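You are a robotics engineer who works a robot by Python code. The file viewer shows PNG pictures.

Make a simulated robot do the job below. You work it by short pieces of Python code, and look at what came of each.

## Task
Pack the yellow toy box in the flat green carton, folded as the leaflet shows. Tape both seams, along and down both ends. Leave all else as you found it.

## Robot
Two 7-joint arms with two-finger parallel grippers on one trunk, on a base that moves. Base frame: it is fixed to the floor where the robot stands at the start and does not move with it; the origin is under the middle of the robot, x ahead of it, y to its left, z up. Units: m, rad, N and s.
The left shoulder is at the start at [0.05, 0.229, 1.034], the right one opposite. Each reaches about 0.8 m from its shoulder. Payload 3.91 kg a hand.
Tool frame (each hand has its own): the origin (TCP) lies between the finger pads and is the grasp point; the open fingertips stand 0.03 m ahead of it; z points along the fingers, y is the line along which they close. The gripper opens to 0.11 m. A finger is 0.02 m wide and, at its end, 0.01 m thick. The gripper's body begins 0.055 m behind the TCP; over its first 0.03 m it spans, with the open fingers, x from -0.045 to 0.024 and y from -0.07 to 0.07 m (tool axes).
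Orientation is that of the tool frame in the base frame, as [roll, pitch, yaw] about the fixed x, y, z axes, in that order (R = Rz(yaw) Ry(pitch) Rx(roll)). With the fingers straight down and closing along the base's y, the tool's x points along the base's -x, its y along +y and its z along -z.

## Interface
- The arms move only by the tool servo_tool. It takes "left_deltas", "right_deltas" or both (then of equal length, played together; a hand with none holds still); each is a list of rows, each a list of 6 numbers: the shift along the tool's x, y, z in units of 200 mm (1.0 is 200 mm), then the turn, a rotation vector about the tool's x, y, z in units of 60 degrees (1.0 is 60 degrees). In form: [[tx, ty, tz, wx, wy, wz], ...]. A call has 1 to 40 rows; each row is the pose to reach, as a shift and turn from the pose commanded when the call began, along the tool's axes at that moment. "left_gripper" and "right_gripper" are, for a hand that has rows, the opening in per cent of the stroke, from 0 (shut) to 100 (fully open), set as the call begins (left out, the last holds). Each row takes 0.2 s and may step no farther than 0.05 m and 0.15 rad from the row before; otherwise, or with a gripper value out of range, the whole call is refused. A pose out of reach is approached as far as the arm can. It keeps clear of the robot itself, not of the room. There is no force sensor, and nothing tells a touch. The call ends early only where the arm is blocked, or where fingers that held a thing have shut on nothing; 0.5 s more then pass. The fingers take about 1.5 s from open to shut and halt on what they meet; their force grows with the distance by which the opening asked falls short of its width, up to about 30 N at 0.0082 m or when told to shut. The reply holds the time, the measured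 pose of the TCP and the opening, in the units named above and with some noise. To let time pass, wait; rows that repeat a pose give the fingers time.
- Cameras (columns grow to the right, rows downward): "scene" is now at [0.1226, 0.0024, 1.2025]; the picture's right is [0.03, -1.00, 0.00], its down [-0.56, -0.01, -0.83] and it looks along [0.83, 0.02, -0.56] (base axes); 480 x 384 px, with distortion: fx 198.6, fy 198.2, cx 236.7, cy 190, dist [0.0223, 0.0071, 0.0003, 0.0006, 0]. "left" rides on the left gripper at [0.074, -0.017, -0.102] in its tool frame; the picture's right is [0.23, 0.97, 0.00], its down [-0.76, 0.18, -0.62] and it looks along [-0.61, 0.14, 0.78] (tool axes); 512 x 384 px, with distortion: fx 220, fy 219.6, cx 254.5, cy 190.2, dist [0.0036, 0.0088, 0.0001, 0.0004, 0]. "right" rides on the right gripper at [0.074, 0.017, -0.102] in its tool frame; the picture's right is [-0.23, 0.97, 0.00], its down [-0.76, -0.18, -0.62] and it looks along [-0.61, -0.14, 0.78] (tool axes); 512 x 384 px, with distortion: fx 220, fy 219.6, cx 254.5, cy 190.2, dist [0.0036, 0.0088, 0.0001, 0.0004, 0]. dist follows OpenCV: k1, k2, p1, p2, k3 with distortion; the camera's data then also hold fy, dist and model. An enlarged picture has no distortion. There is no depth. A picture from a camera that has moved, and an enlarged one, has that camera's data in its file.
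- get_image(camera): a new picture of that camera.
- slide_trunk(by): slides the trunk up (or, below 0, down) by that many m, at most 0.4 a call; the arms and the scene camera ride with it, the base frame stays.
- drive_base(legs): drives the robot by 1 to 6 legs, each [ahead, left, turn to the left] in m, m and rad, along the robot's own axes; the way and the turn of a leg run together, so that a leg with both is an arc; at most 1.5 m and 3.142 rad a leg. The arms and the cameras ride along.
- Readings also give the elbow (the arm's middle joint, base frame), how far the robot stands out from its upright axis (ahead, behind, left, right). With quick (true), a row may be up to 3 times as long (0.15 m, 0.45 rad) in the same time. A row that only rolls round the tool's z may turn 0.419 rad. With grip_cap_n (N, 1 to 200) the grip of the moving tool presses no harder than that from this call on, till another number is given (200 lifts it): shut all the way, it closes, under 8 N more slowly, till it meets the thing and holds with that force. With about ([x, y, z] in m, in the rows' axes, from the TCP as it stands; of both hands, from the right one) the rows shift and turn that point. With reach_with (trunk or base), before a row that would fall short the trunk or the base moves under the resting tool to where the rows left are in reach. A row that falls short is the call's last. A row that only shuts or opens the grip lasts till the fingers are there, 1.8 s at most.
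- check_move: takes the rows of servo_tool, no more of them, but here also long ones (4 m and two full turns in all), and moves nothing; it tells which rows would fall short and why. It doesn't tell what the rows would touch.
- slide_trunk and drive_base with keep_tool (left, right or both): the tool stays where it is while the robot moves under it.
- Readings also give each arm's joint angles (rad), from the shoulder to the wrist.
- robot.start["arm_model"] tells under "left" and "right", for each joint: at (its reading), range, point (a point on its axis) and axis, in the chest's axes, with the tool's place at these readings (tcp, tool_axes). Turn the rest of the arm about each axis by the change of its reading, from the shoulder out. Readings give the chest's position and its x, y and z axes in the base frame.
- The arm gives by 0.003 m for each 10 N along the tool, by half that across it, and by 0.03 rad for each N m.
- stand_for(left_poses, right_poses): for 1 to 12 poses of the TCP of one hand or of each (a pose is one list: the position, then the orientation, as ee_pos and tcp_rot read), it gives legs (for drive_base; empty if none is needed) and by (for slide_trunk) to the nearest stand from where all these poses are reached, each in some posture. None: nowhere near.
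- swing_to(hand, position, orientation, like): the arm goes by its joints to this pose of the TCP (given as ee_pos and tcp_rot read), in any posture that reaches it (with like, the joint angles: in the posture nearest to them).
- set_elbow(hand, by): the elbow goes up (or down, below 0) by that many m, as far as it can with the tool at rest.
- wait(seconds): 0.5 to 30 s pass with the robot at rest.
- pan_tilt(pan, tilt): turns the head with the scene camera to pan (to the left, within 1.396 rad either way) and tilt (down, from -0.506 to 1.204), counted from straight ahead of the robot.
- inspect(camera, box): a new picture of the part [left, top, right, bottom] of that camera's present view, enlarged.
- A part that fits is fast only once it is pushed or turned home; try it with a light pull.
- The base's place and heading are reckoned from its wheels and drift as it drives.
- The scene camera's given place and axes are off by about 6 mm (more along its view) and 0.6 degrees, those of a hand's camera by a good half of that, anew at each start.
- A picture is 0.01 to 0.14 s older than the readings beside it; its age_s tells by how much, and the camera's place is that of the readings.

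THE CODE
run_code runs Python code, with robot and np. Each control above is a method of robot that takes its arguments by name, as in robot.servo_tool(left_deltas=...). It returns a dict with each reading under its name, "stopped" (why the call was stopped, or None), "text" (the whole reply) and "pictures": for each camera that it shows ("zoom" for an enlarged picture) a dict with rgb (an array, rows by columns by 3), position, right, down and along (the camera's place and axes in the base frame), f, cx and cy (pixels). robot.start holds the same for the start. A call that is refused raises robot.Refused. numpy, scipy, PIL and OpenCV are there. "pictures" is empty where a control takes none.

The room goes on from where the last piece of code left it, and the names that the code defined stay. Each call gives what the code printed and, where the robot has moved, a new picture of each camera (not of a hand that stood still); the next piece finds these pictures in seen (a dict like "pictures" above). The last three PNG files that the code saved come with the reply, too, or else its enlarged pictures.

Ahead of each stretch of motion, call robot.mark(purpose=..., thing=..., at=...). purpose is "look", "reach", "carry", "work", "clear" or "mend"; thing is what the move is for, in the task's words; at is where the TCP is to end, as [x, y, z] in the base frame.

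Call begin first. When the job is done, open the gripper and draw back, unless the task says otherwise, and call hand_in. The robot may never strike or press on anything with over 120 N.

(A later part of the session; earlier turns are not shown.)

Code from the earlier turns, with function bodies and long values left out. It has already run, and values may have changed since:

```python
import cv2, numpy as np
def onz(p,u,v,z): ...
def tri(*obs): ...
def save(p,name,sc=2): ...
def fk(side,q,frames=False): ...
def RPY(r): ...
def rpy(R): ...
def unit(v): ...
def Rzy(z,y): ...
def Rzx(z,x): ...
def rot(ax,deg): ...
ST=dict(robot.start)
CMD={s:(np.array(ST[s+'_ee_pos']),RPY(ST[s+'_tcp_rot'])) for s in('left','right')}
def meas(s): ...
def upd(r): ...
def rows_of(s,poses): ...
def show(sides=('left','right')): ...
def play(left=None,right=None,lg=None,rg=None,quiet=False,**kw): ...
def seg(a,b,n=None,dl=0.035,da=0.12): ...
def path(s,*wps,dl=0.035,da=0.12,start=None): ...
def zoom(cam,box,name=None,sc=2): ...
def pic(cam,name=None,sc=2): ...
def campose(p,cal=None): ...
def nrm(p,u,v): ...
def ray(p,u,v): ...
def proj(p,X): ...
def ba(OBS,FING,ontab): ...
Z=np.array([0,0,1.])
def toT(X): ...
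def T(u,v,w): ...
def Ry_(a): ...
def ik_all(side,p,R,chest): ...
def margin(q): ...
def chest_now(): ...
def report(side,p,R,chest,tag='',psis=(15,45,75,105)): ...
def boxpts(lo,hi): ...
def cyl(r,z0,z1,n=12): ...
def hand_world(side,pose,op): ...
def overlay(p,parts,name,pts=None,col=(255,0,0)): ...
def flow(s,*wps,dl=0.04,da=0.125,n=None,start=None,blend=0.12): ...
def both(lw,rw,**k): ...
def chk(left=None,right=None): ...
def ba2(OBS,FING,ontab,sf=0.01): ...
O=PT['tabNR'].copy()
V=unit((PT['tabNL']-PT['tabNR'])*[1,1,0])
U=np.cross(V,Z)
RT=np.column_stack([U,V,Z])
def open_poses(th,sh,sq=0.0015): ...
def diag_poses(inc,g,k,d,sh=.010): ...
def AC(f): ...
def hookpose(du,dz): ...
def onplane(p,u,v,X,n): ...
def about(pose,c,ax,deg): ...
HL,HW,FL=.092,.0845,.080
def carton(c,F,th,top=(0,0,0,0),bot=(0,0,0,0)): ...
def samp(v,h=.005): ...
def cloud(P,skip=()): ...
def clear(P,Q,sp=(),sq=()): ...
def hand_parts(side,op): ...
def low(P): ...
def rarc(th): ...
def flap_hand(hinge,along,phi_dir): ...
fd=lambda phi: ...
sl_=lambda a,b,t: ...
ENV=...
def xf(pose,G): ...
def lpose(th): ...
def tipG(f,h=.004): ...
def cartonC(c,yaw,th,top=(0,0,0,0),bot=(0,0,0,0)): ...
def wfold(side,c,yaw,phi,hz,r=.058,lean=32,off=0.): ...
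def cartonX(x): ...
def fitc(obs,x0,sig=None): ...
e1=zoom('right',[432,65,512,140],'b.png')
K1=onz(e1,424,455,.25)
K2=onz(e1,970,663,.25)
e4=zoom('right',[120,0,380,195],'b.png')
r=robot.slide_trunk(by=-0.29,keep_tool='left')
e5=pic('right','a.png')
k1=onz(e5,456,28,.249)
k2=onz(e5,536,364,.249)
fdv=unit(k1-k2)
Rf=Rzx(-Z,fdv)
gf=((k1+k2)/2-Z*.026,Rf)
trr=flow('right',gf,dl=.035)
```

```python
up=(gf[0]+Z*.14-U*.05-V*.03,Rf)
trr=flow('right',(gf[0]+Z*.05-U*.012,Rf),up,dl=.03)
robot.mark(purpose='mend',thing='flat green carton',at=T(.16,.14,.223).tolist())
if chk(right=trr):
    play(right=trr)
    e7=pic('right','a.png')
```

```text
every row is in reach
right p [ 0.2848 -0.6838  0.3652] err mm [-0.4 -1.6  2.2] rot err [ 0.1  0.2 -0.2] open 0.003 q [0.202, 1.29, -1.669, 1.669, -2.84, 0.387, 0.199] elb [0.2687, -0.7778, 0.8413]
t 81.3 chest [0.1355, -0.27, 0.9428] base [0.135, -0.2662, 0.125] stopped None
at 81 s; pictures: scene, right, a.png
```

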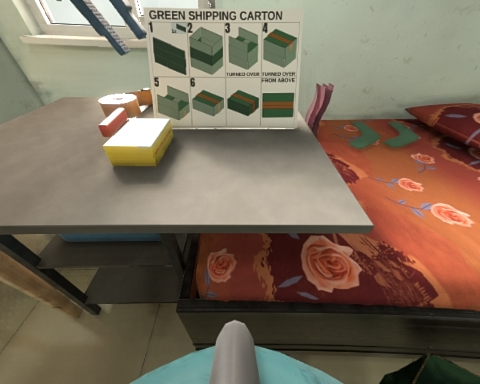

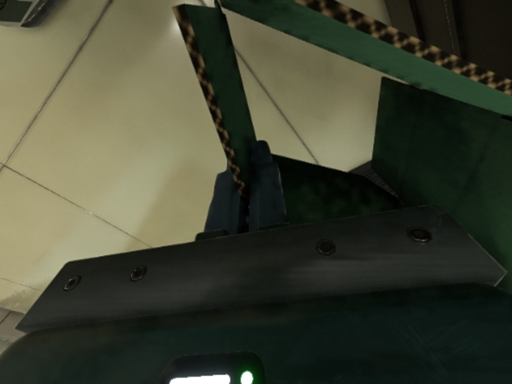

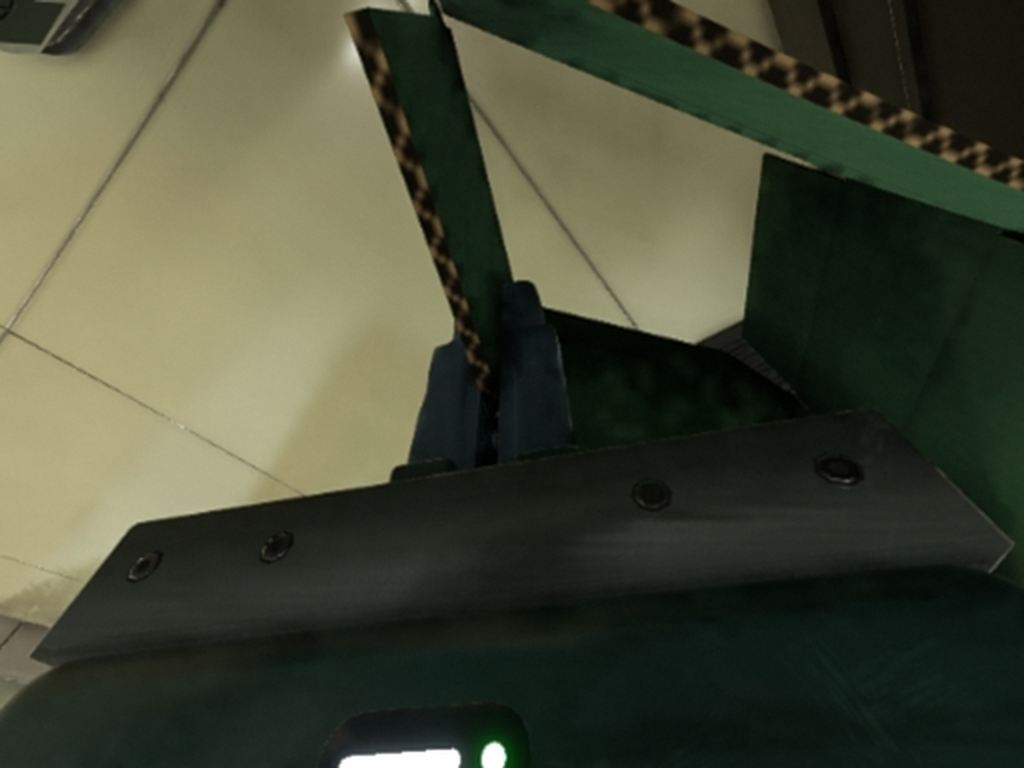

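```python
z0=ST['chest position'][2]
r=robot.slide_trunk(by=0.29,keep_tool='left');upd(r)
CMD['right']=(CMD['right'][0]+Z*.29,CMD['right'][1]);show()
def held(pose,th=61):
    p,R=pose;x,y,z=R.T;t=np.radians(th)
    K=p+x*.08+z*(.054+HW/2);ex=-x*np.cos(t)+y*np.sin(t);ey=unit(-x-ex*(-x@ex))
    return carton(K,np.column_stack([ex,ey,np.cross(ex,ey)]),th)
r0=CMD['right'];Rend=rot(Z,15)@Rzx(-Z,-U);print(Rf[:,1]@U)
a0=np.degrees(np.arctan2(Rf[:,0]@V,Rf[:,0]@U));print(a0)
Rz_=lambda a:rot(Z,a)@Rzx(-Z,U)
wps=[(T(-.16,-.27,.02),Rz_(a0)),(T(-.08,-.25,.29),Rz_(a0+20)),(T(.04,-.05,.30),Rz_(150)),(T(.135,.125,.275),Rend)]
trr=flow('right',*wps,dl=.038,da=.11)
ENV['table']=boxpts([0,0,-.018],[.65,.915,0])@RT.T+O
lw=(T(.20,.44,.33),Rzx(-Z,rot(Z,15)@U))
tl=flow('left',lw,n=12)
for p in trr[::4]+[trr[-1]]:
    report('right',*p,chest_now(),str(toT(p[0]).round(2)));print('   ',clear(held(p),ENV),clear(held(p),hand_world('left',lw,.06)))
ok=chk(right=trr,left=tl)
```

```text
left p [ 0.6043 -0.0463  1.0841] err mm [-0.4 -1.3 -0.6] rot err [ 0.1  0.1 -0. ] open 0.0269 q [1.279, 0.831, -1.11, 1.637, 1.794, -1.44, -2.382] elb [0.3454, 0.2038, 1.1753]
right p [ 0.2844 -0.682   0.6538] err mm [-0.8  0.2  0.8] rot err [ 0.2  0.3 -0.1] open 0.003 q [0.202, 1.297, -1.665, 1.681, -2.834, 0.393, 0.192] elb [0.27, -0.7772, 1.1289]
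t 86.0 chest [0.1359, -0.2687, 1.2303] base [0.135, -0.2662, 0.125] stopped None
0.9030352691131182
64.55995326037183
[-0.23 -0.21 -0.17] right br 0 ##################################+++....++##+............... [ 1.7  0.6 -1.   1.9] | [ 1.7  0.7 -0.7  2.3] | [ 1.7  0.6 -0.5  2.8] | [ 1.7  0.  -0.4 -2.5]
[-0.23 -0.21 -0.17] right br 1 +++++++++############################++++.................... [ 1.7 -2.5  1.  -1.3] | [ 1.7 -2.4  0.7 -0.9] | [ 1.7 -2.6  0.5 -0.3] | [ 1.7 -3.1  0.4  0.6]
    >60 >60
[-0.18 -0.25 -0.04] right br 0 +++#############+++++++.........++++######+++...+.++++....... [ 2.   0.8 -1.4  1.8] | [ 2.   1.  -1.1  2.1] | [ 2.   1.  -0.7  2.4] | [ 2.   0.8 -0.3  3. ]
[-0.18 -0.25 -0.04] right br 1 +++++###########+++++++.........++++#######++++++....+....... [ 2.  -2.3  1.4 -1.3] | [ 2.  -2.2  1.1 -1. ] | [ 2.  -2.1  0.7 -0.7] | [ 2.  -2.4  0.3 -0.1]
    >60 >60
[-0.14 -0.26  0.1 ] right br 0 ..................+++++#+++.##########################.+++++. [ 2.2  0.9 -2.1  1.7] | [ 2.2  1.2 -1.7  1.9] | [ 2.2  1.4 -1.2  2.1] | [ 2.2  1.6 -0.7  2.1]
[-0.14 -0.26  0.1 ] right br 1 ..................+++++#+++.##########################.++++## [ 2.2 -2.3  2.1 -1.5] | [ 2.2 -2.   1.7 -1.2] | [ 2.2 -1.8  1.2 -1.1] | [ 2.2 -1.6  0.7 -1. ]
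    >60 >60
[-0.09 -0.25  0.24] right br 0 .....................................+.++################++++ [ 2.2  0.3 -2.8  1.1] | [ 2.2  1.2 -2.5  1.8] | [ 2.2  1.5 -2.   1.9] | [ 2.2  1.7 -1.5  1.9]
[-0.09 -0.25  0.24] right br 1 .....................................+.++################++++ [ 2.2 -2.9  2.8 -2.1] | [ 2.2 -2.   2.5 -1.3] | [ 2.2 -1.6  2.  -1.2] | [ 2.2 -1.4  1.5 -1.2]
    >60 >60
[-0.05 -0.2   0.29] right br 0 ........................................++++#############++++ [ 2.2  0.1 -3.   0.8] | [ 2.2  1.4 -2.6  1.9] | [ 2.2  1.6 -2.1  1.9] | [ 2.2  1.8 -1.7  1.8]
[-0.05 -0.2   0.29] right br 1 ........................................++++#############++++ [ 2.2 -3.   3.  -2.3] | [ 2.2 -1.8  2.6 -1.3] | [ 2.2 -1.5  2.1 -1.2] | [ 2.2 -1.3  1.7 -1.3]
    >60 >60
[-0.01 -0.13  0.3 ] right br 0 .....................................+++++#+############+++++ [ 2.2  0.7 -3.   1.2] | [ 2.2  1.5 -2.5  1.8] | [ 2.2  1.7 -2.   1.8] | [ 2.2  1.9 -1.6  1.7]
[-0.01 -0.13  0.3 ] right br 1 .....................................+++++#+############+++++ [ 2.2 -2.4  3.  -1.9] | [ 2.2 -1.7  2.5 -1.4] | [ 2.2 -1.4  2.  -1.4] | [ 2.2 -1.2  1.6 -1.5]
    >60 >60
[ 0.04 -0.05  0.3 ] right br 0 ....................................++++#######+++.##+++++... [ 2.1  0.8 -2.9  1.1] | [ 2.1  1.5 -2.4  1.5] | [ 2.1  1.7 -2.   1.5] | [ 2.1  1.9 -1.5  1.4]
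[ 0.04 -0.05  0.3 ] right br 1 ....................................++++#######+++.##+++++... [ 2.1 -2.3  2.9 -2. ] | [ 2.1 -1.7  2.4 -1.6] | [ 2.1 -1.4  2.  -1.6] | [ 2.1 -1.2  1.5 -1.7]
    >60 >60
[0.09 0.05 0.29] right br 0 ..................................++++##############++++..... [ 1.9  0.7 -2.7  0.8] | [ 1.9  1.3 -2.3  1.2] | [ 1.9  1.6 -1.9  1.2] | [ 1.9  1.9 -1.5  1.2]
[0.09 0.05 0.29] right br 1 ..................................++++##############++++..... [ 1.9 -2.5  2.7 -2.3] | [ 1.9 -1.8  2.3 -1.9] | [ 1.9 -1.5  1.9 -1.9] | [ 1.9 -1.2  1.5 -2. ]
    >60 >60
[0.14 0.12 0.28] right br 0 ................................++++++#################++++.. [ 1.7  0.5 -2.5  0.5] | [ 1.7  1.2 -2.2  0.8] | [ 1.7  1.6 -1.8  0.9] | [ 1.7  1.9 -1.5  0.8]
[0.14 0.12 0.28] right br 1 ................................++++++#################++++.. [ 1.7 -2.6  2.5 -2.7] | [ 1.7 -2.   2.2 -2.3] | [ 1.7 -1.6  1.8 -2.2] | [ 1.7 -1.2  1.5 -2.3]
    40 t1/toy 50 b1/f+
[0.14 0.12 0.28] right br 0 ................................++++++#################++++.. [ 1.7  0.5 -2.5  0.5] | [ 1.7  1.2 -2.2  0.8] | [ 1.7  1.6 -1.8  0.9] | [ 1.7  1.9 -1.5  0.8]
[0.14 0.12 0.28] right br 1 ................................++++++#################++++.. [ 1.7 -2.6  2.5 -2.7] | [ 1.7 -2.   2.2 -2.3] | [ 1.7 -1.6  1.8 -2.2] | [ 1.7 -1.2  1.5 -2.3]
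    40 t1/toy 50 b1/f+
right hand would fall short: row 32, 33 (row 32: joint 1, 2 at its end (1 is at the shoulder); short by 0.018 m and 0.07 rad; another posture of the arm reaches the last pose; with reach_with the robot looks for a place from which the rows are in reach)
at 86 s; pictures: scene, right
```

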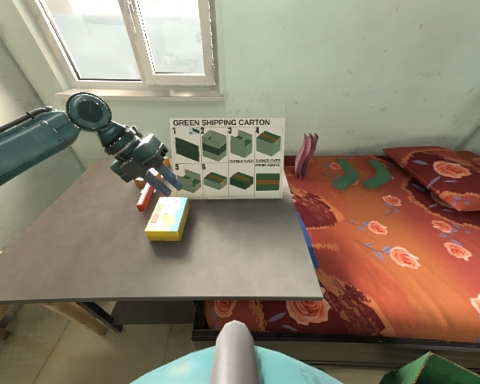

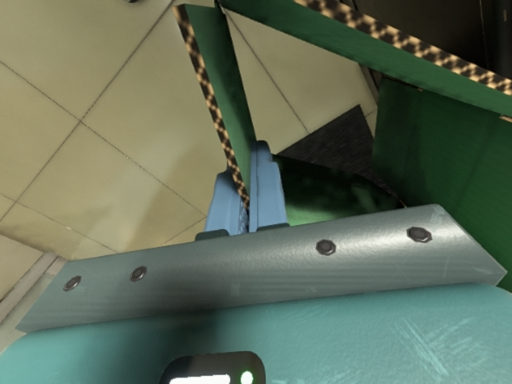

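```python
wps=[(T(-.16,-.21,-.02),Rz_(a0)),(T(.05,-.20,.12),Rz_(100)),(T(.085,-.14,.29),Rz_(140)),(T(.09,0,.295),Rz_(175)),(T(.135,.125,.275),Rend)]
trr=flow('right',*wps,dl=.038,da=.11)
print([clear(held(p),ENV) for p in trr])
ok=chk(right=trr,left=tl)
```

```text
['>60', '>60', '>60', '>60', '>60', '>60', '>60', '>60', '>60', '>60', '>60', '>60', '>60', '>60', '>60', '>60', '59 t0/table', '53 t0/table', '>60', '>60', '>60', '58 t2/leaf', '>60', '>60', '>60', '>60', '>60', '54 t0/table', '40 t1/toy']
every row is in reach
at 86 s; pictures: scene
```

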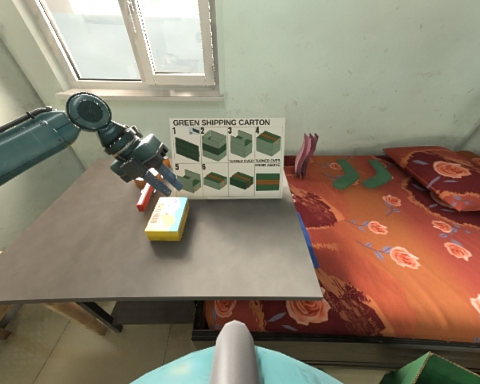

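```python
play(right=trr,left=tl,lg=60)
d2=zoom('scene',[140,110,340,270],'a.png');d3=pic('left','b.png');d4=pic('right','c.png')
```

```text
left p [0.6394 0.0098 1.1696] err mm [ 1.1 -0.6  0.1] rot err [0.1 0.  0. ] open 0.0659 q [1.726, 0.628, -1.405, 1.353, 1.642, -1.848, -2.14] elb [0.3926, 0.1599, 1.2756]
right p [ 0.6102 -0.3123  1.1182] err mm [-0.9 -2.2  3.7] rot err [ 0.1 -0.3 -0.2] open 0.003 q [1.59, 0.503, -1.36, 1.658, -1.538, 1.785, -2.234] elb [0.5083, -0.5872, 1.2417]
t 92.3 chest [0.1362, -0.2692, 1.2323] base [0.1349, -0.2663, 0.125] stopped None
at 92 s; pictures: scene, right, left, a.png, b.png, c.png
```

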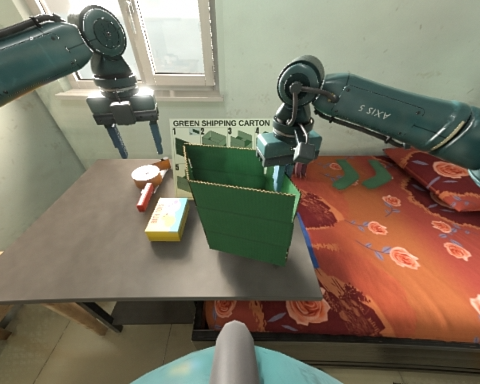

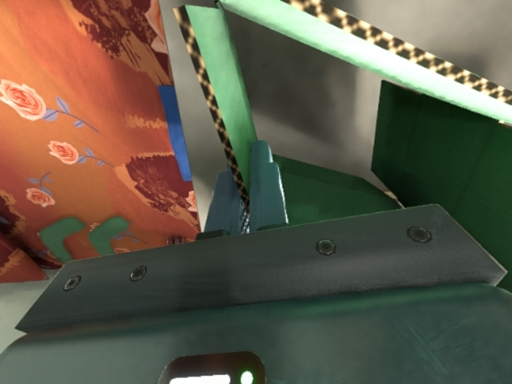

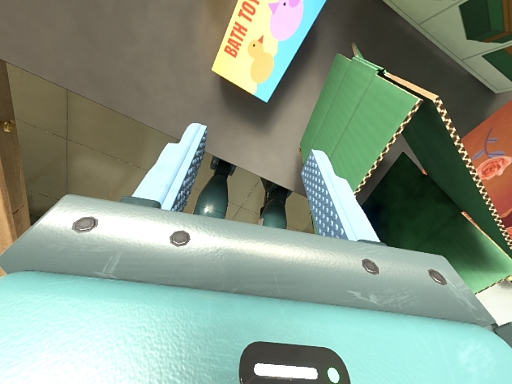

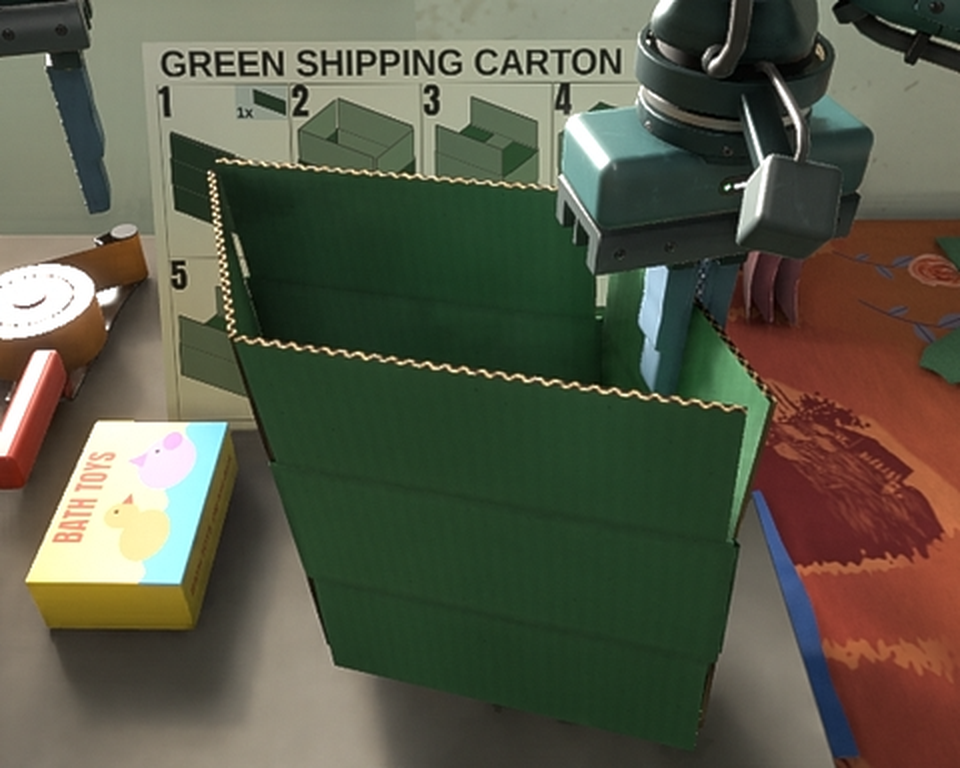

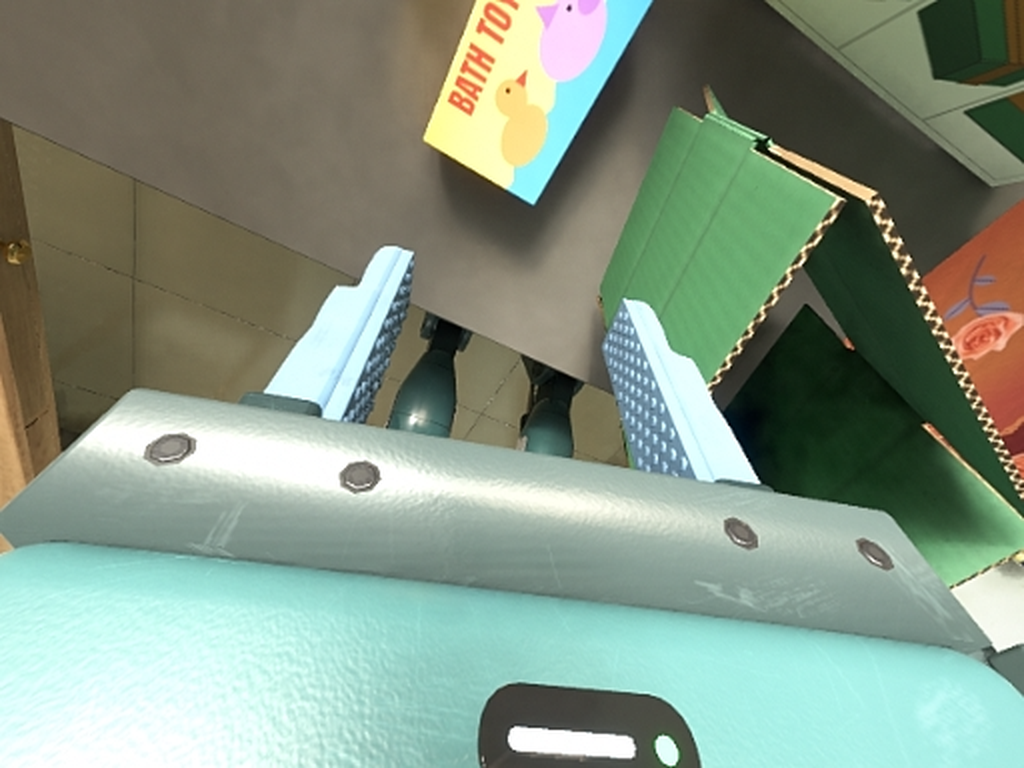

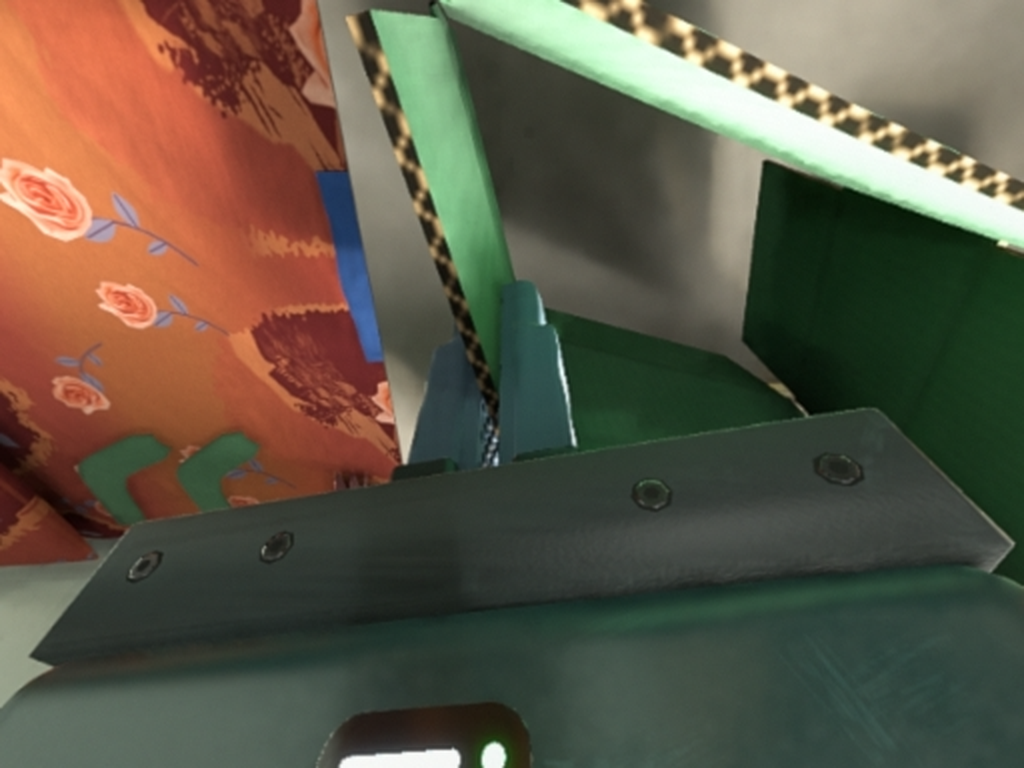

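```python
obs=[(d2,'t0',5,745,410),(d2,'t0',1,240,341),(d2,'t2',7,217,162),(d2,'t3',1,208,172),(d2,'t3',5,230,336),(d2,'w0',1,270,463),(d2,'w0',5,738,544),(d2,'w0',0,309,578),(d2,'w0',4,718,659),(d2,'b0',1,334,665),(d2,'b0',5,694,751),(d2,'t1',1,776,401),
 (d3,'t3',1,835,196),(d3,'t2',5,880,193),(d3,'t3',0,753,149),(d3,'b3',1,672,109),(d3,'b2',5,708,86),(d3,'b3',5,601,288),(d4,'t1',1,346,17),(d4,'b3',3,743,341),(d4,'b3',7,764,160),(d4,'b2',7,726,355),(d4,'t1',2,430,16)]
x1=fitc(obs,[165,225,165,-5,0,-14,119,0,0,0,0,0,0,-10,0],[50,50,20,10,10,20,20]+[30]*4+[20]*4)
overlay(d2,cartonX(x1),'a.png');overlay(d3,cartonX(x1),'b.png');overlay(d4,cartonX(x1),'c.png')
```

```text
centre [167.6 225.  170.9] rot [ -4.9  -1.6 -17.8] theta 123.1 top [-0.6 -3.8 -0.  -1.1] bot [ -4.1   0.  -11.7  -2.2] res [1.9 1.2 0.4 1.1 1.  1.4 1.3 1.  2.3 1.4 1.5 0.7 0.5 0.2 1.6 0.5 2.3 1.4
 0.1 0.6 1.5 1.5 4.5]
at 92 s; pictures: a.png, b.png, c.png
```

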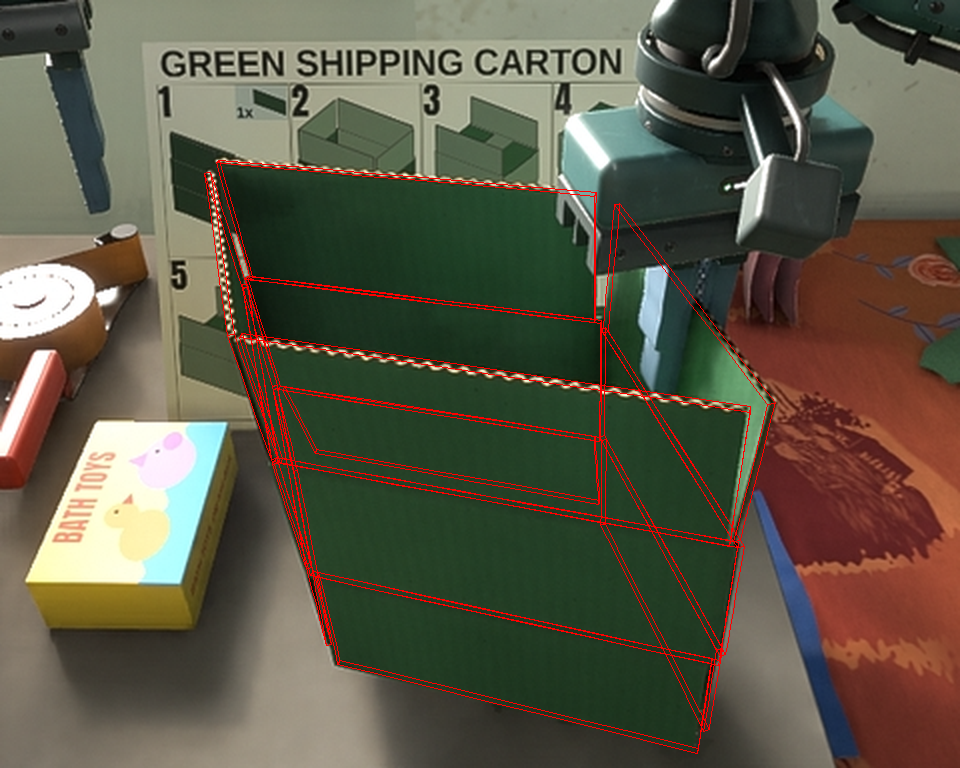

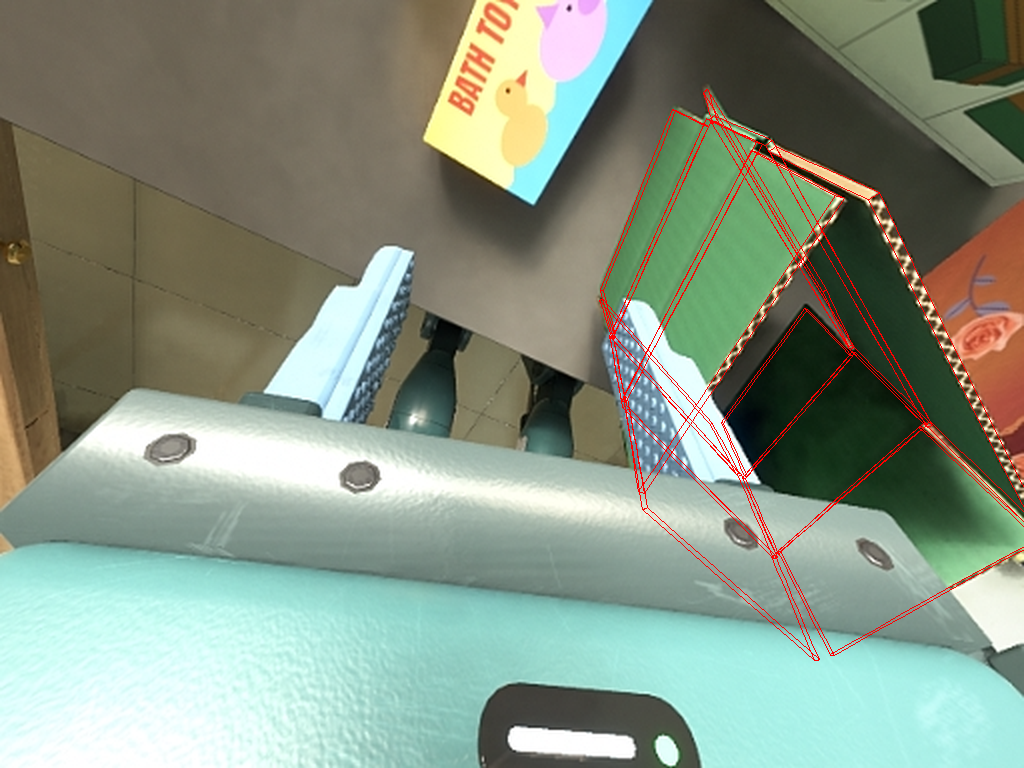

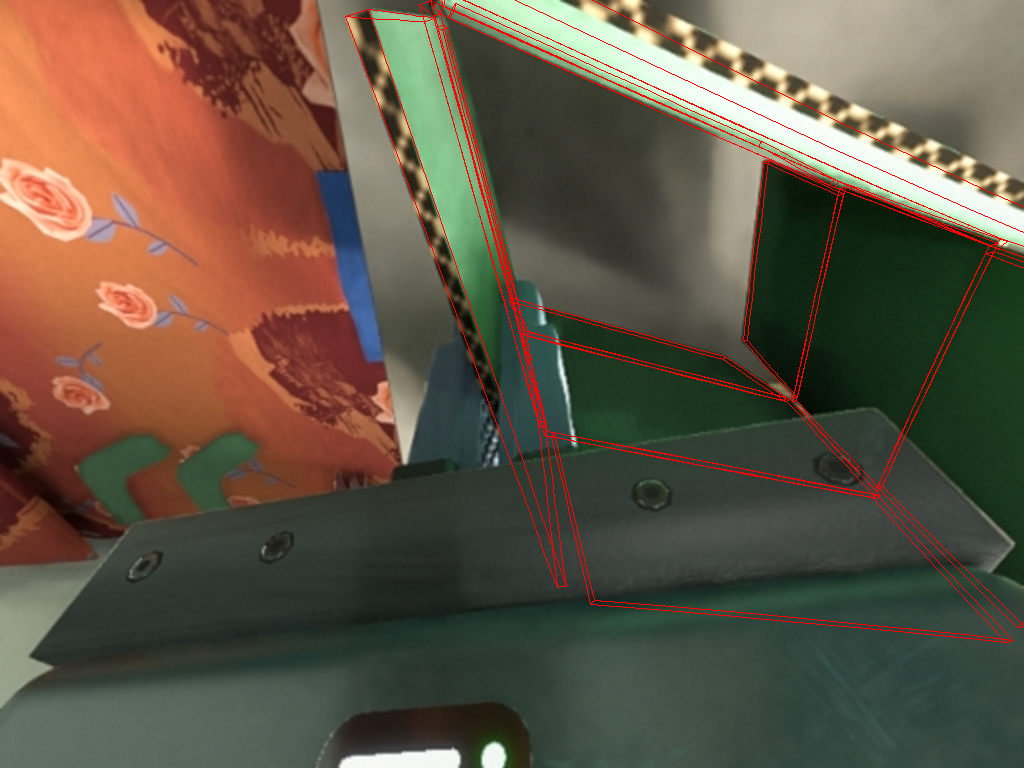

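```python
def ang(a,b,c): return np.degrees(np.arccos(unit(a-b)@unit(c-b)))
print('t66',ang(onz(e1,970,663,.249),onz(e1,424,459,.249),onz(e1,424,459,.249)+onz(e1,790,286,.252)-onz(e1,424,442,.252)))
print('t72',ang(onz(e4,557,405,.249),onz(e4,489,58,.249),onz(e4,489,58,.249)+onz(e4,921,219,.252)-onz(e4,497,43,.252)))
print('t77',ang(onz(e5,536,364,.249),onz(e5,456,28,.249),onz(e5,456,28,.249)+onz(e5,950,205,.252)-onz(e5,463,9,.252)))
for p,a,b,c,d,z in((e7,(763,154),(742,321),(702,345),(544,308),.3652-.24),(d4,(764,160),(743,341),(726,355),(547,311),1.1182-.24)):
    print(ang(onz(p,*a,z),onz(p,*b,z),onz(p,*b,z)+onz(p,*d,z+.015)-onz(p,*c,z-.003)))
print(np.linalg.norm(onz(e5,950,205,.252)-onz(e5,463,9,.252)))
```

```text
t66 57.25564698227326
t72 59.554007550567526
t77 59.27415091722035
59.69460132127258
58.373228983950646
0.21278727860725297
at 92 s; pictures: none, as the robot has not moved
```

```python
def flap_grip(P,k,xs,depth=.026):
    v=P[k];top=v[[1,3,5,7]].mean(0);f=unit(v[1]-v[0]);d=unit(v[4]-v[0])
    return (top-f*depth,Rzx(-f,d*np.sign(d@xs)))
gl=flap_grip(cartonX(x1),'t3',U);print(toT(gl[0]))
grr=flap_grip(cartonX(x1),'t1',-U);print(toT(grr[0]),toT(meas('right')[0]),toT(CMD['right'][0]))
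ab=(gl[0]-gl[1][:,2]*.085,gl[1])
tl=flow('left',ab,gl,blend=.08)
print([clear(hand_world('left',p,.066),cartonX(x1)) for p in tl])
robot.mark(purpose='mend',thing='flat green carton',at=gl[0].tolist())
if chk(left=tl):
    play(left=tl,quiet=True);d3=pic('left','a.png')
    play(left=[gl],lg=0)
    d3=pic('left','b.png')
```

```text
[0.1994 0.3406 0.2576]
[0.1337 0.1241 0.2758] [0.1338 0.1229 0.2787] [0.135 0.125 0.275]
['36 f+tip/t3', '26 f+tip/t3', '36 f+tip/t3', '31 f+tip/t3', '31 f+/t3', '29 rail/t3']
every row is in reach
left p [ 0.6527 -0.0866  1.0968] err mm [ 3.2  1.8 -0.3] rot err [ 0.2  0.1 -0.2] open 0.0031 q [1.58, 0.489, -1.414, 1.393, 1.6, -1.637, -1.972] elb [0.4211, 0.1259, 1.2375]
t 95.1 chest [0.1357, -0.2688, 1.2326] base [0.1349, -0.2662, 0.125] stopped None
at 95 s; pictures: scene, left, a.png, b.png
```

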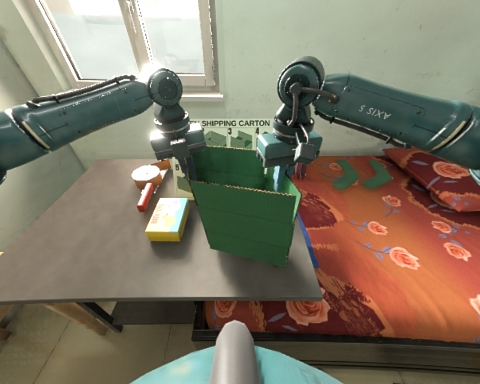

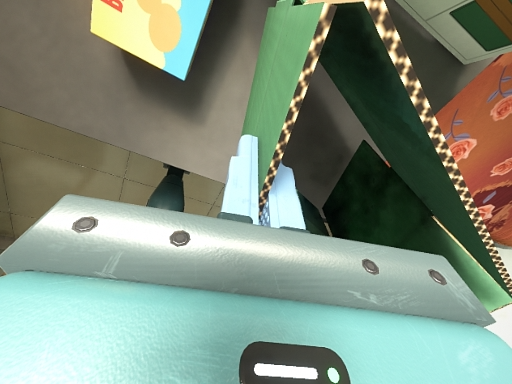

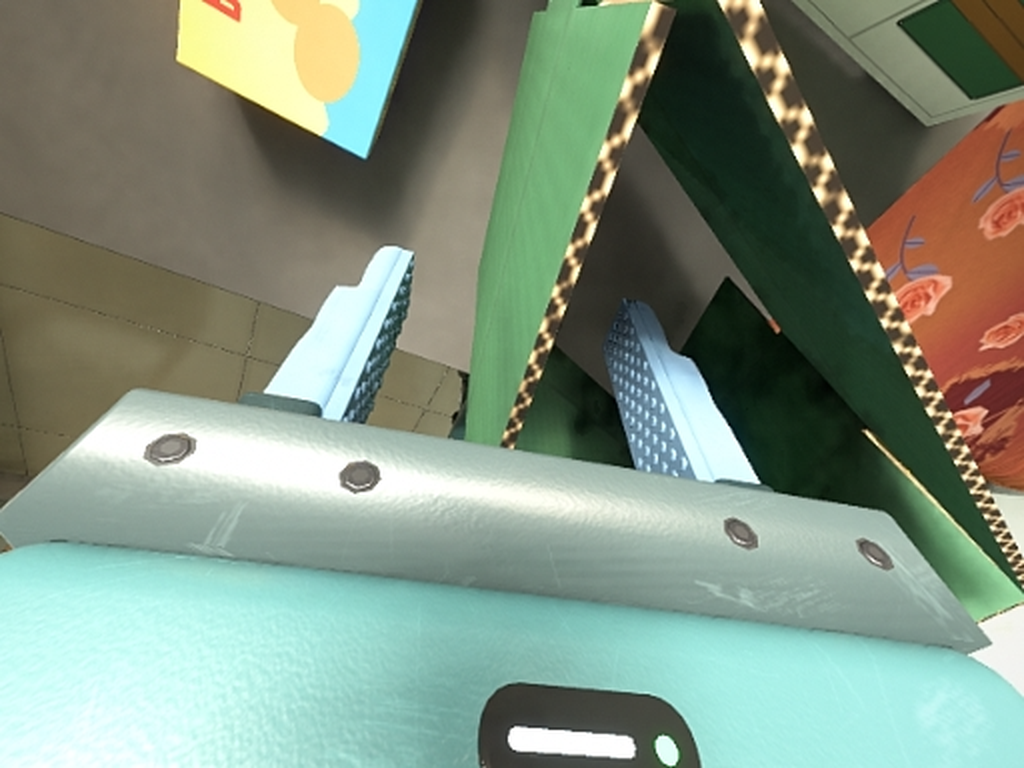

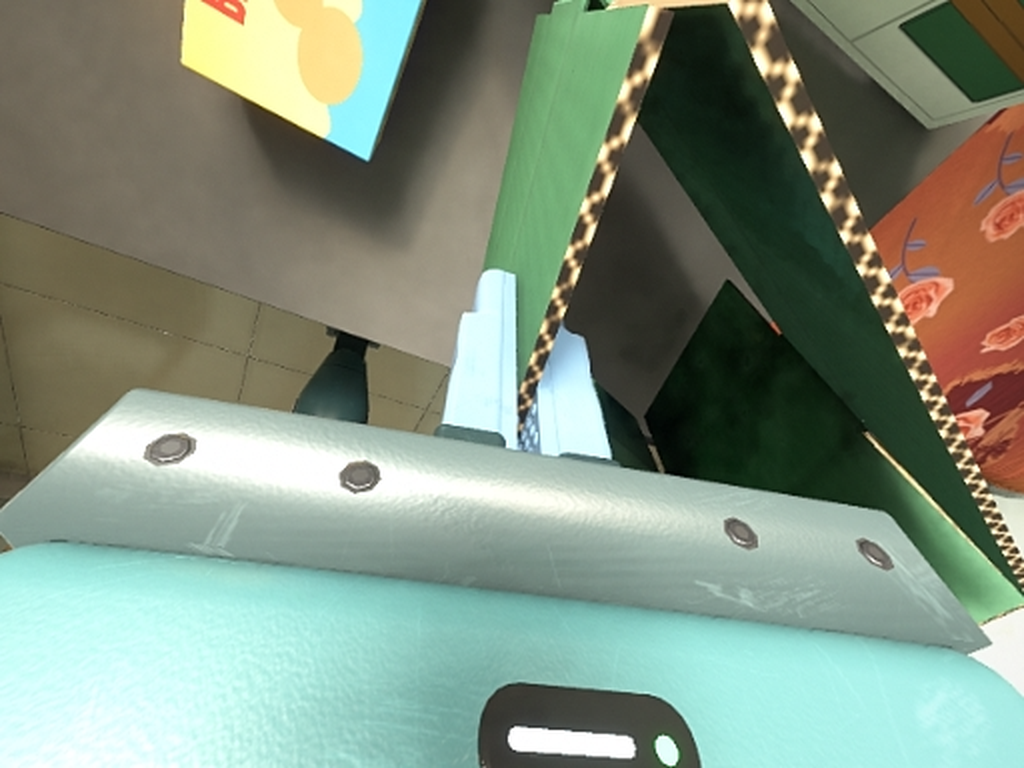

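```python
def rel(a,b): return (a[1].T@(b[0]-a[0]),a[1].T@b[1])
def app(a,r): return (a[0]+a[1]@r[0],a[1]@r[1])
oL=rel(gl,meas('left'));oR=rel(grr,meas('right'));print(oL[0],oR[0])
oL=(oL[0]*[1,0,1],np.eye(3));oR=(oR[0]*[1,0,1],np.eye(3))
def hands_for(x):
    P=cartonX(x);return app(flap_grip(P,'t3',U),oL),app(flap_grip(P,'t1',-U),oR)
def xpath(xa,xb,n):
    sp=np.ones(n);sp[0]=.6;sp[-1]=.45;return [xa+(xb-xa)*t for t in np.cumsum(sp)/sp.sum()]
xb=x1.copy();xb[:11]=[163,235,150,0,0,17,58,0,0,0,0];xc=xb.copy();xc[:7]=[163,238,126,0,0,0,90]
xs=xpath(x1,xb,9)+xpath(xb,xc,6);hp=[hands_for(x) for x in xs];tr=dict(left=[h[0] for h in hp],right=[h[1] for h in hp])
print([clear(cartonX(x),ENV) for x in xs])
if chk(**tr): play(**tr)
d2=zoom('scene',[140,120,340,280]);overlay(d2,cartonX(xc),'a.png');d5=zoom('scene',[175,220,290,312],'b.png')
```

```text
[ 0.0036 -0.0005  0.0003] [-0.0005 -0.0008 -0.0017]
['36 b0/table', '33 b0/table', '31 b0/table', '29 b0/table', '28 b0/table', '26 b0/table', '25 b0/table', '24 b0/table', '24 b0/table', '21 b0/table', '16 b0/table', '11 b0/table', '7 b0/table', '2 b0/table', '0 b0/table']
every row is in reach
left p [ 0.6142 -0.0847  1.0625] err mm [-1.7 -1.5  1. ] rot err [-0.2  0.6  0.1] open 0.0028 q [1.529, 0.529, -1.45, 1.553, 1.543, -1.674, -2.124] elb [0.4175, 0.1381, 1.2228]
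right p [ 0.6409 -0.3067  1.0654] err mm [ 1.6 -1.3  2. ] rot err [ 0.  -0.1 -0. ] open 0.003 q [1.569, 0.476, -1.496, 1.55, -1.574, 1.642, -2.065] elb [0.5159, -0.5801, 1.2352]
t 98.3 chest [0.136, -0.2693, 1.2323] base [0.135, -0.2663, 0.125] stopped None
at 98 s; pictures: scene, right, left, a.png, b.png
```

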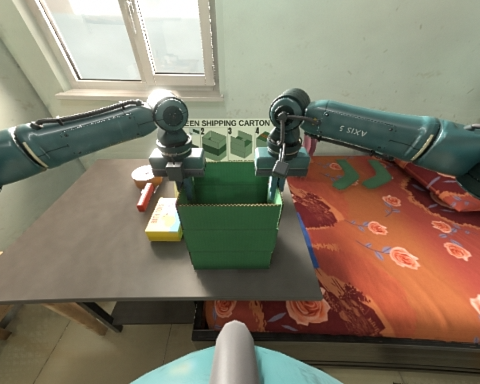

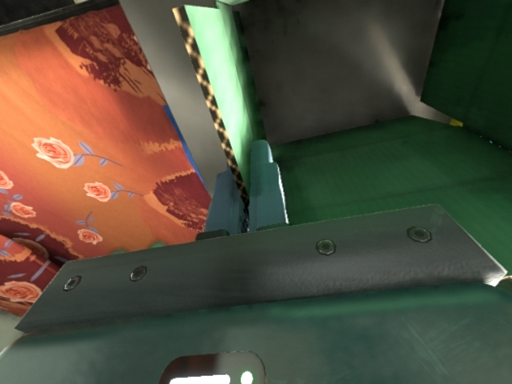

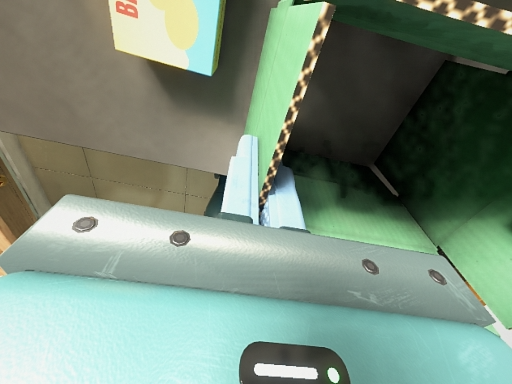

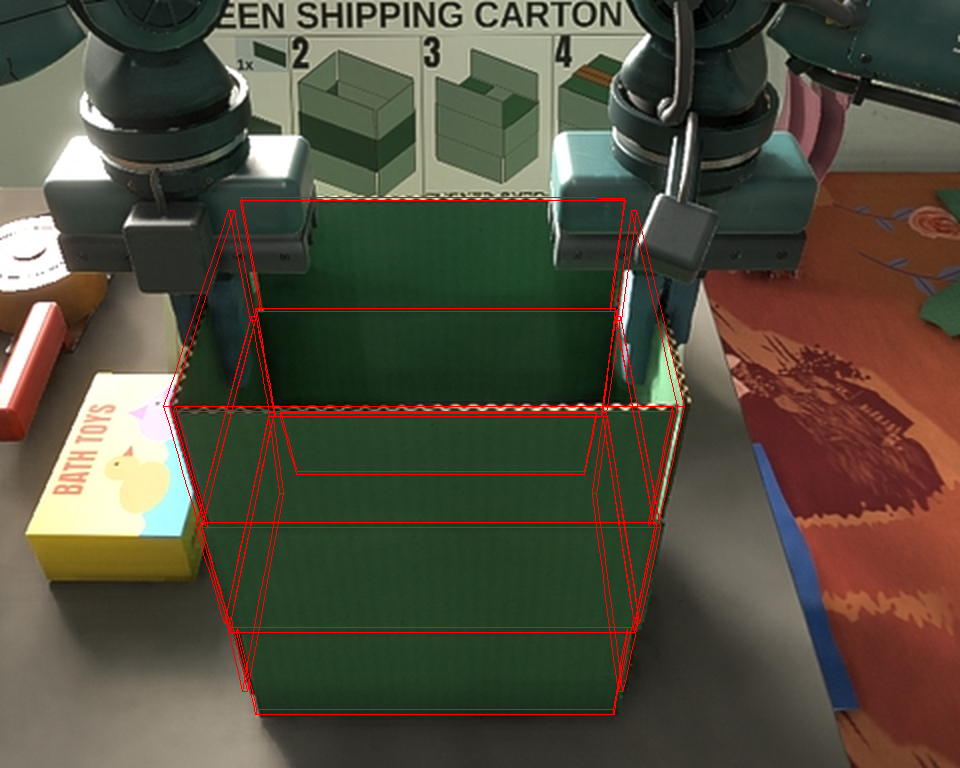

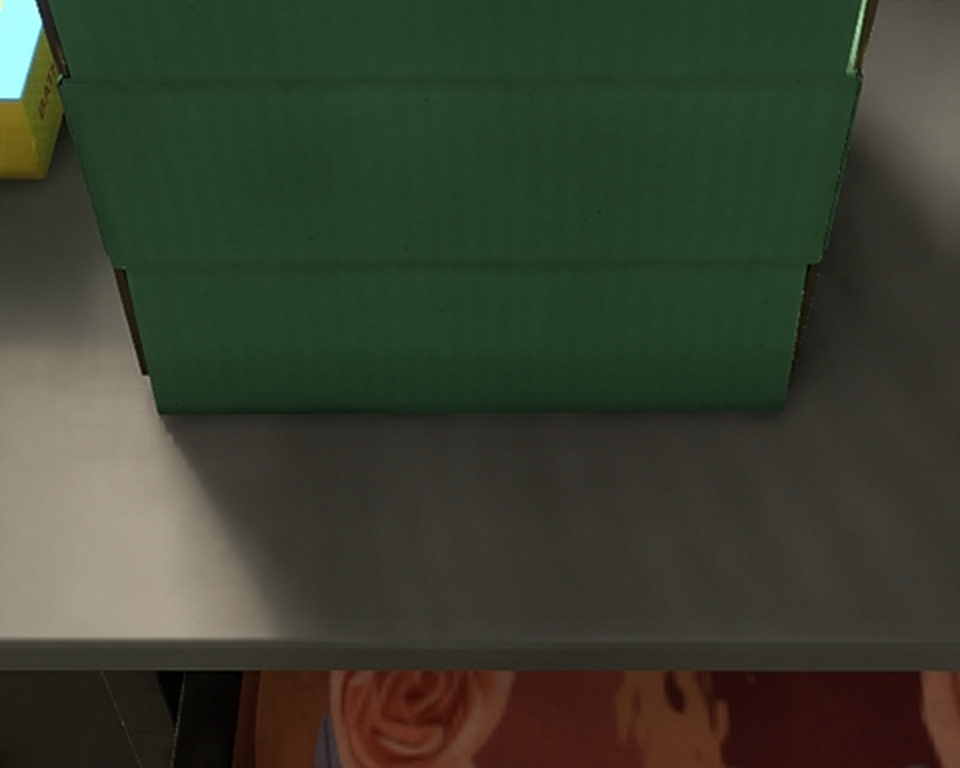

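```python
robot.mark(purpose='clear',thing='flat green carton',at=CMD['left'][0].tolist())
play(left=[CMD['left']],lg=40);show(['right'])
d2=zoom('scene',[140,120,340,280]);overlay(d2,cartonX(xc),'a.png');d3=pic('left');overlay(d3,cartonX(xc),'b.png')
```

```text
left p [ 0.6142 -0.0844  1.0624] err mm [-1.7 -1.2  0.9] rot err [-0.   0.1  0.2] open 0.0441 q [1.529, 0.532, -1.452, 1.562, 1.536, -1.669, -2.119] elb [0.4119, 0.1373, 1.2255]
t 99.3 chest [0.136, -0.2692, 1.2322] base [0.1349, -0.2663, 0.125] stopped None
right p [ 0.6409 -0.3067  1.0656] err mm [ 1.6 -1.3  2.2] rot err [-0.1  0.3 -0. ] open 0.003 q [1.571, 0.473, -1.496, 1.543, -1.569, 1.648, -2.066] elb [0.5109, -0.5775, 1.2334]
t 99.3 chest [0.136, -0.2692, 1.2322] base [0.1349, -0.2663, 0.125] stopped None
at 99 s; pictures: scene, left, a.png, b.png
```

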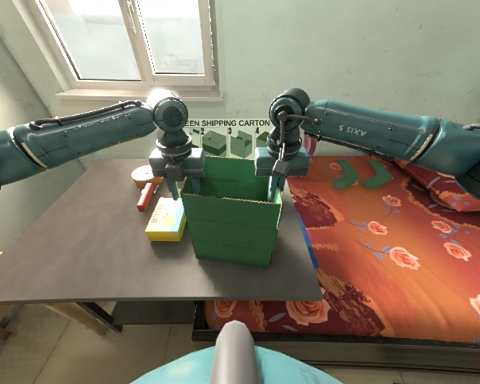

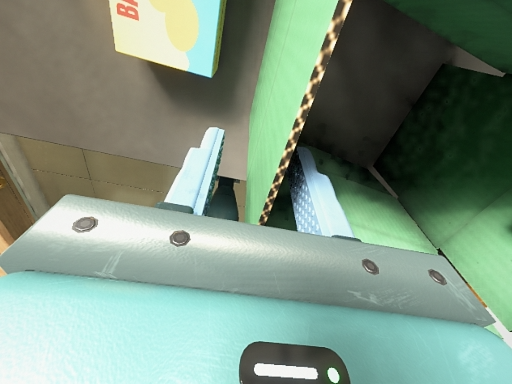

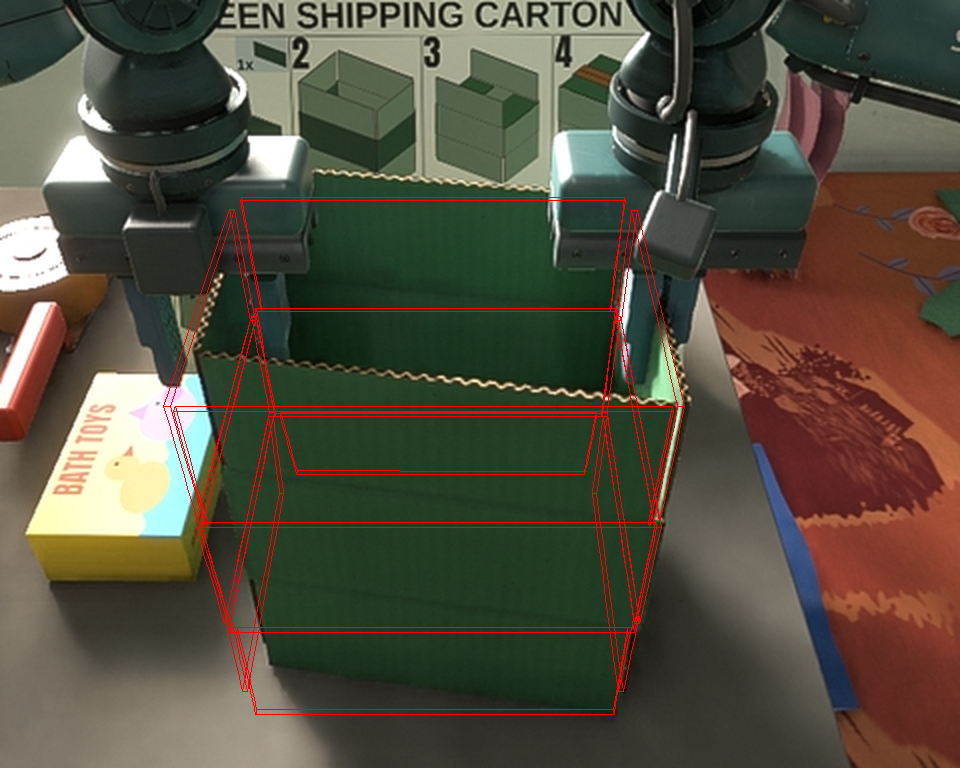

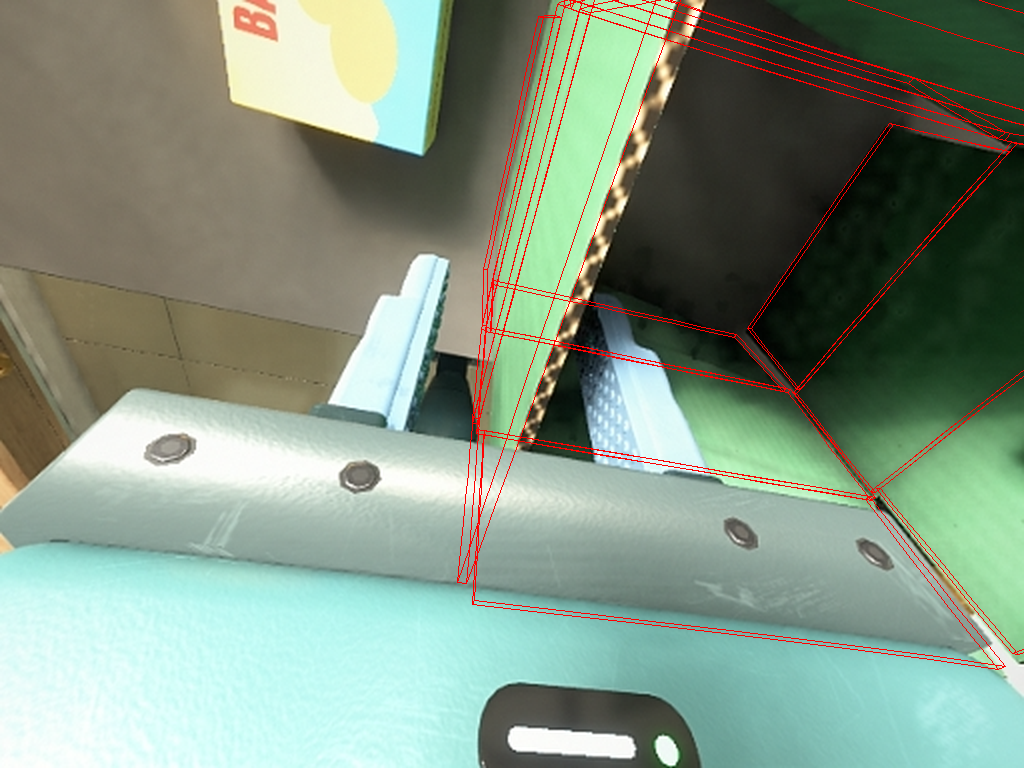

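```python
obs=[(d2,'t0',5,678,404),(d2,'t0',1,203,355),(d2,'w0',5,663,523),(d2,'b0',1,269,665),(d2,'b0',5,614,712),(d2,'w0',0,248,579),(d2,'t1',1,690,400),(d3,'b1',3,749,329),(d3,'b1',7,893,127),(d3,'t1',2,877,498),(d2,'t3',5,195,351)]
x1=fitc(obs,[180,236,127,0,0,-10,100,0,0,0,2,-4,0,-12,-2],[50,50,2,1,1,20,20]+[5]*4+[3]*4)
play(left=[CMD['left']],lg=0)
gl=flap_grip(cartonX(x1),'t3',U);oL=rel(gl,meas('left'));print(oL[0]);oL=(oL[0]*[1,0,0],np.eye(3))
x1[7:11]=0;x1[2:5]=[127,0,0]
xb=x1.copy();xb[:11]=[175,238,140,0,0,27,40,0,0,0,0];xc=xb.copy();xc[:7]=[170,240,126,0,0,0,90]
xs=xpath(x1,xb,9)+xpath(xb,xc,7);hp=[hands_for(x) for x in xs];tr=dict(left=[h[0] for h in hp],right=[h[1] for h in hp])
print([clear(cartonX(x),ENV,sq=('table',)) for x in xs]);print(clear(hand_world('left',hp[8][0],.003),cartonX(xb),sq=('t3',)),clear(hand_world('right',hp[8][1],.003),cartonX(xb),sq=('t1',)),clear(hand_world('left',hp[8][0],.003),hand_world('right',hp[8][1],.003)))
ok=chk(**tr)
```

```text
centre [178.3 234.7 129.6] rot [-0.1 -0.2 -8.8] theta 98.6 top [ 1.7  0.1 -0.   2.4] bot [ -4.7   1.5 -12.   -2. ] res [0.1 1.9 1.3 0.6 0.9 0.3 1.6 1.9 0.  3.1 0.5]
left p [ 0.6154 -0.0856  1.0627] err mm [-0.5 -2.4  1.2] rot err [-0.4 -0.1  0.1] open 0.0031 q [1.529, 0.532, -1.45, 1.562, 1.536, -1.665, -2.119] elb [0.4157, 0.1368, 1.2237]
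t 100.3 chest [0.136, -0.2691, 1.2322] base [0.135, -0.2662, 0.125] stopped None
[-0.0289 -0.0041  0.0025]
['50 b3/toy', '48 b3/toy', '48 b3/toy', '49 b3/toy', '51 b3/toy', '55 b3/toy', '54 b2/leaf', '50 b2/leaf', '48 b2/leaf', '51 b2/leaf', '56 b2/leaf', '53 b3/toy', '49 b3/toy', '46 b3/toy', '45 b3/toy', '45 b3/toy']
15 f+/t0 25 f+tip/w1 >60
every row is in reach
at 100 s; pictures: scene, left
```

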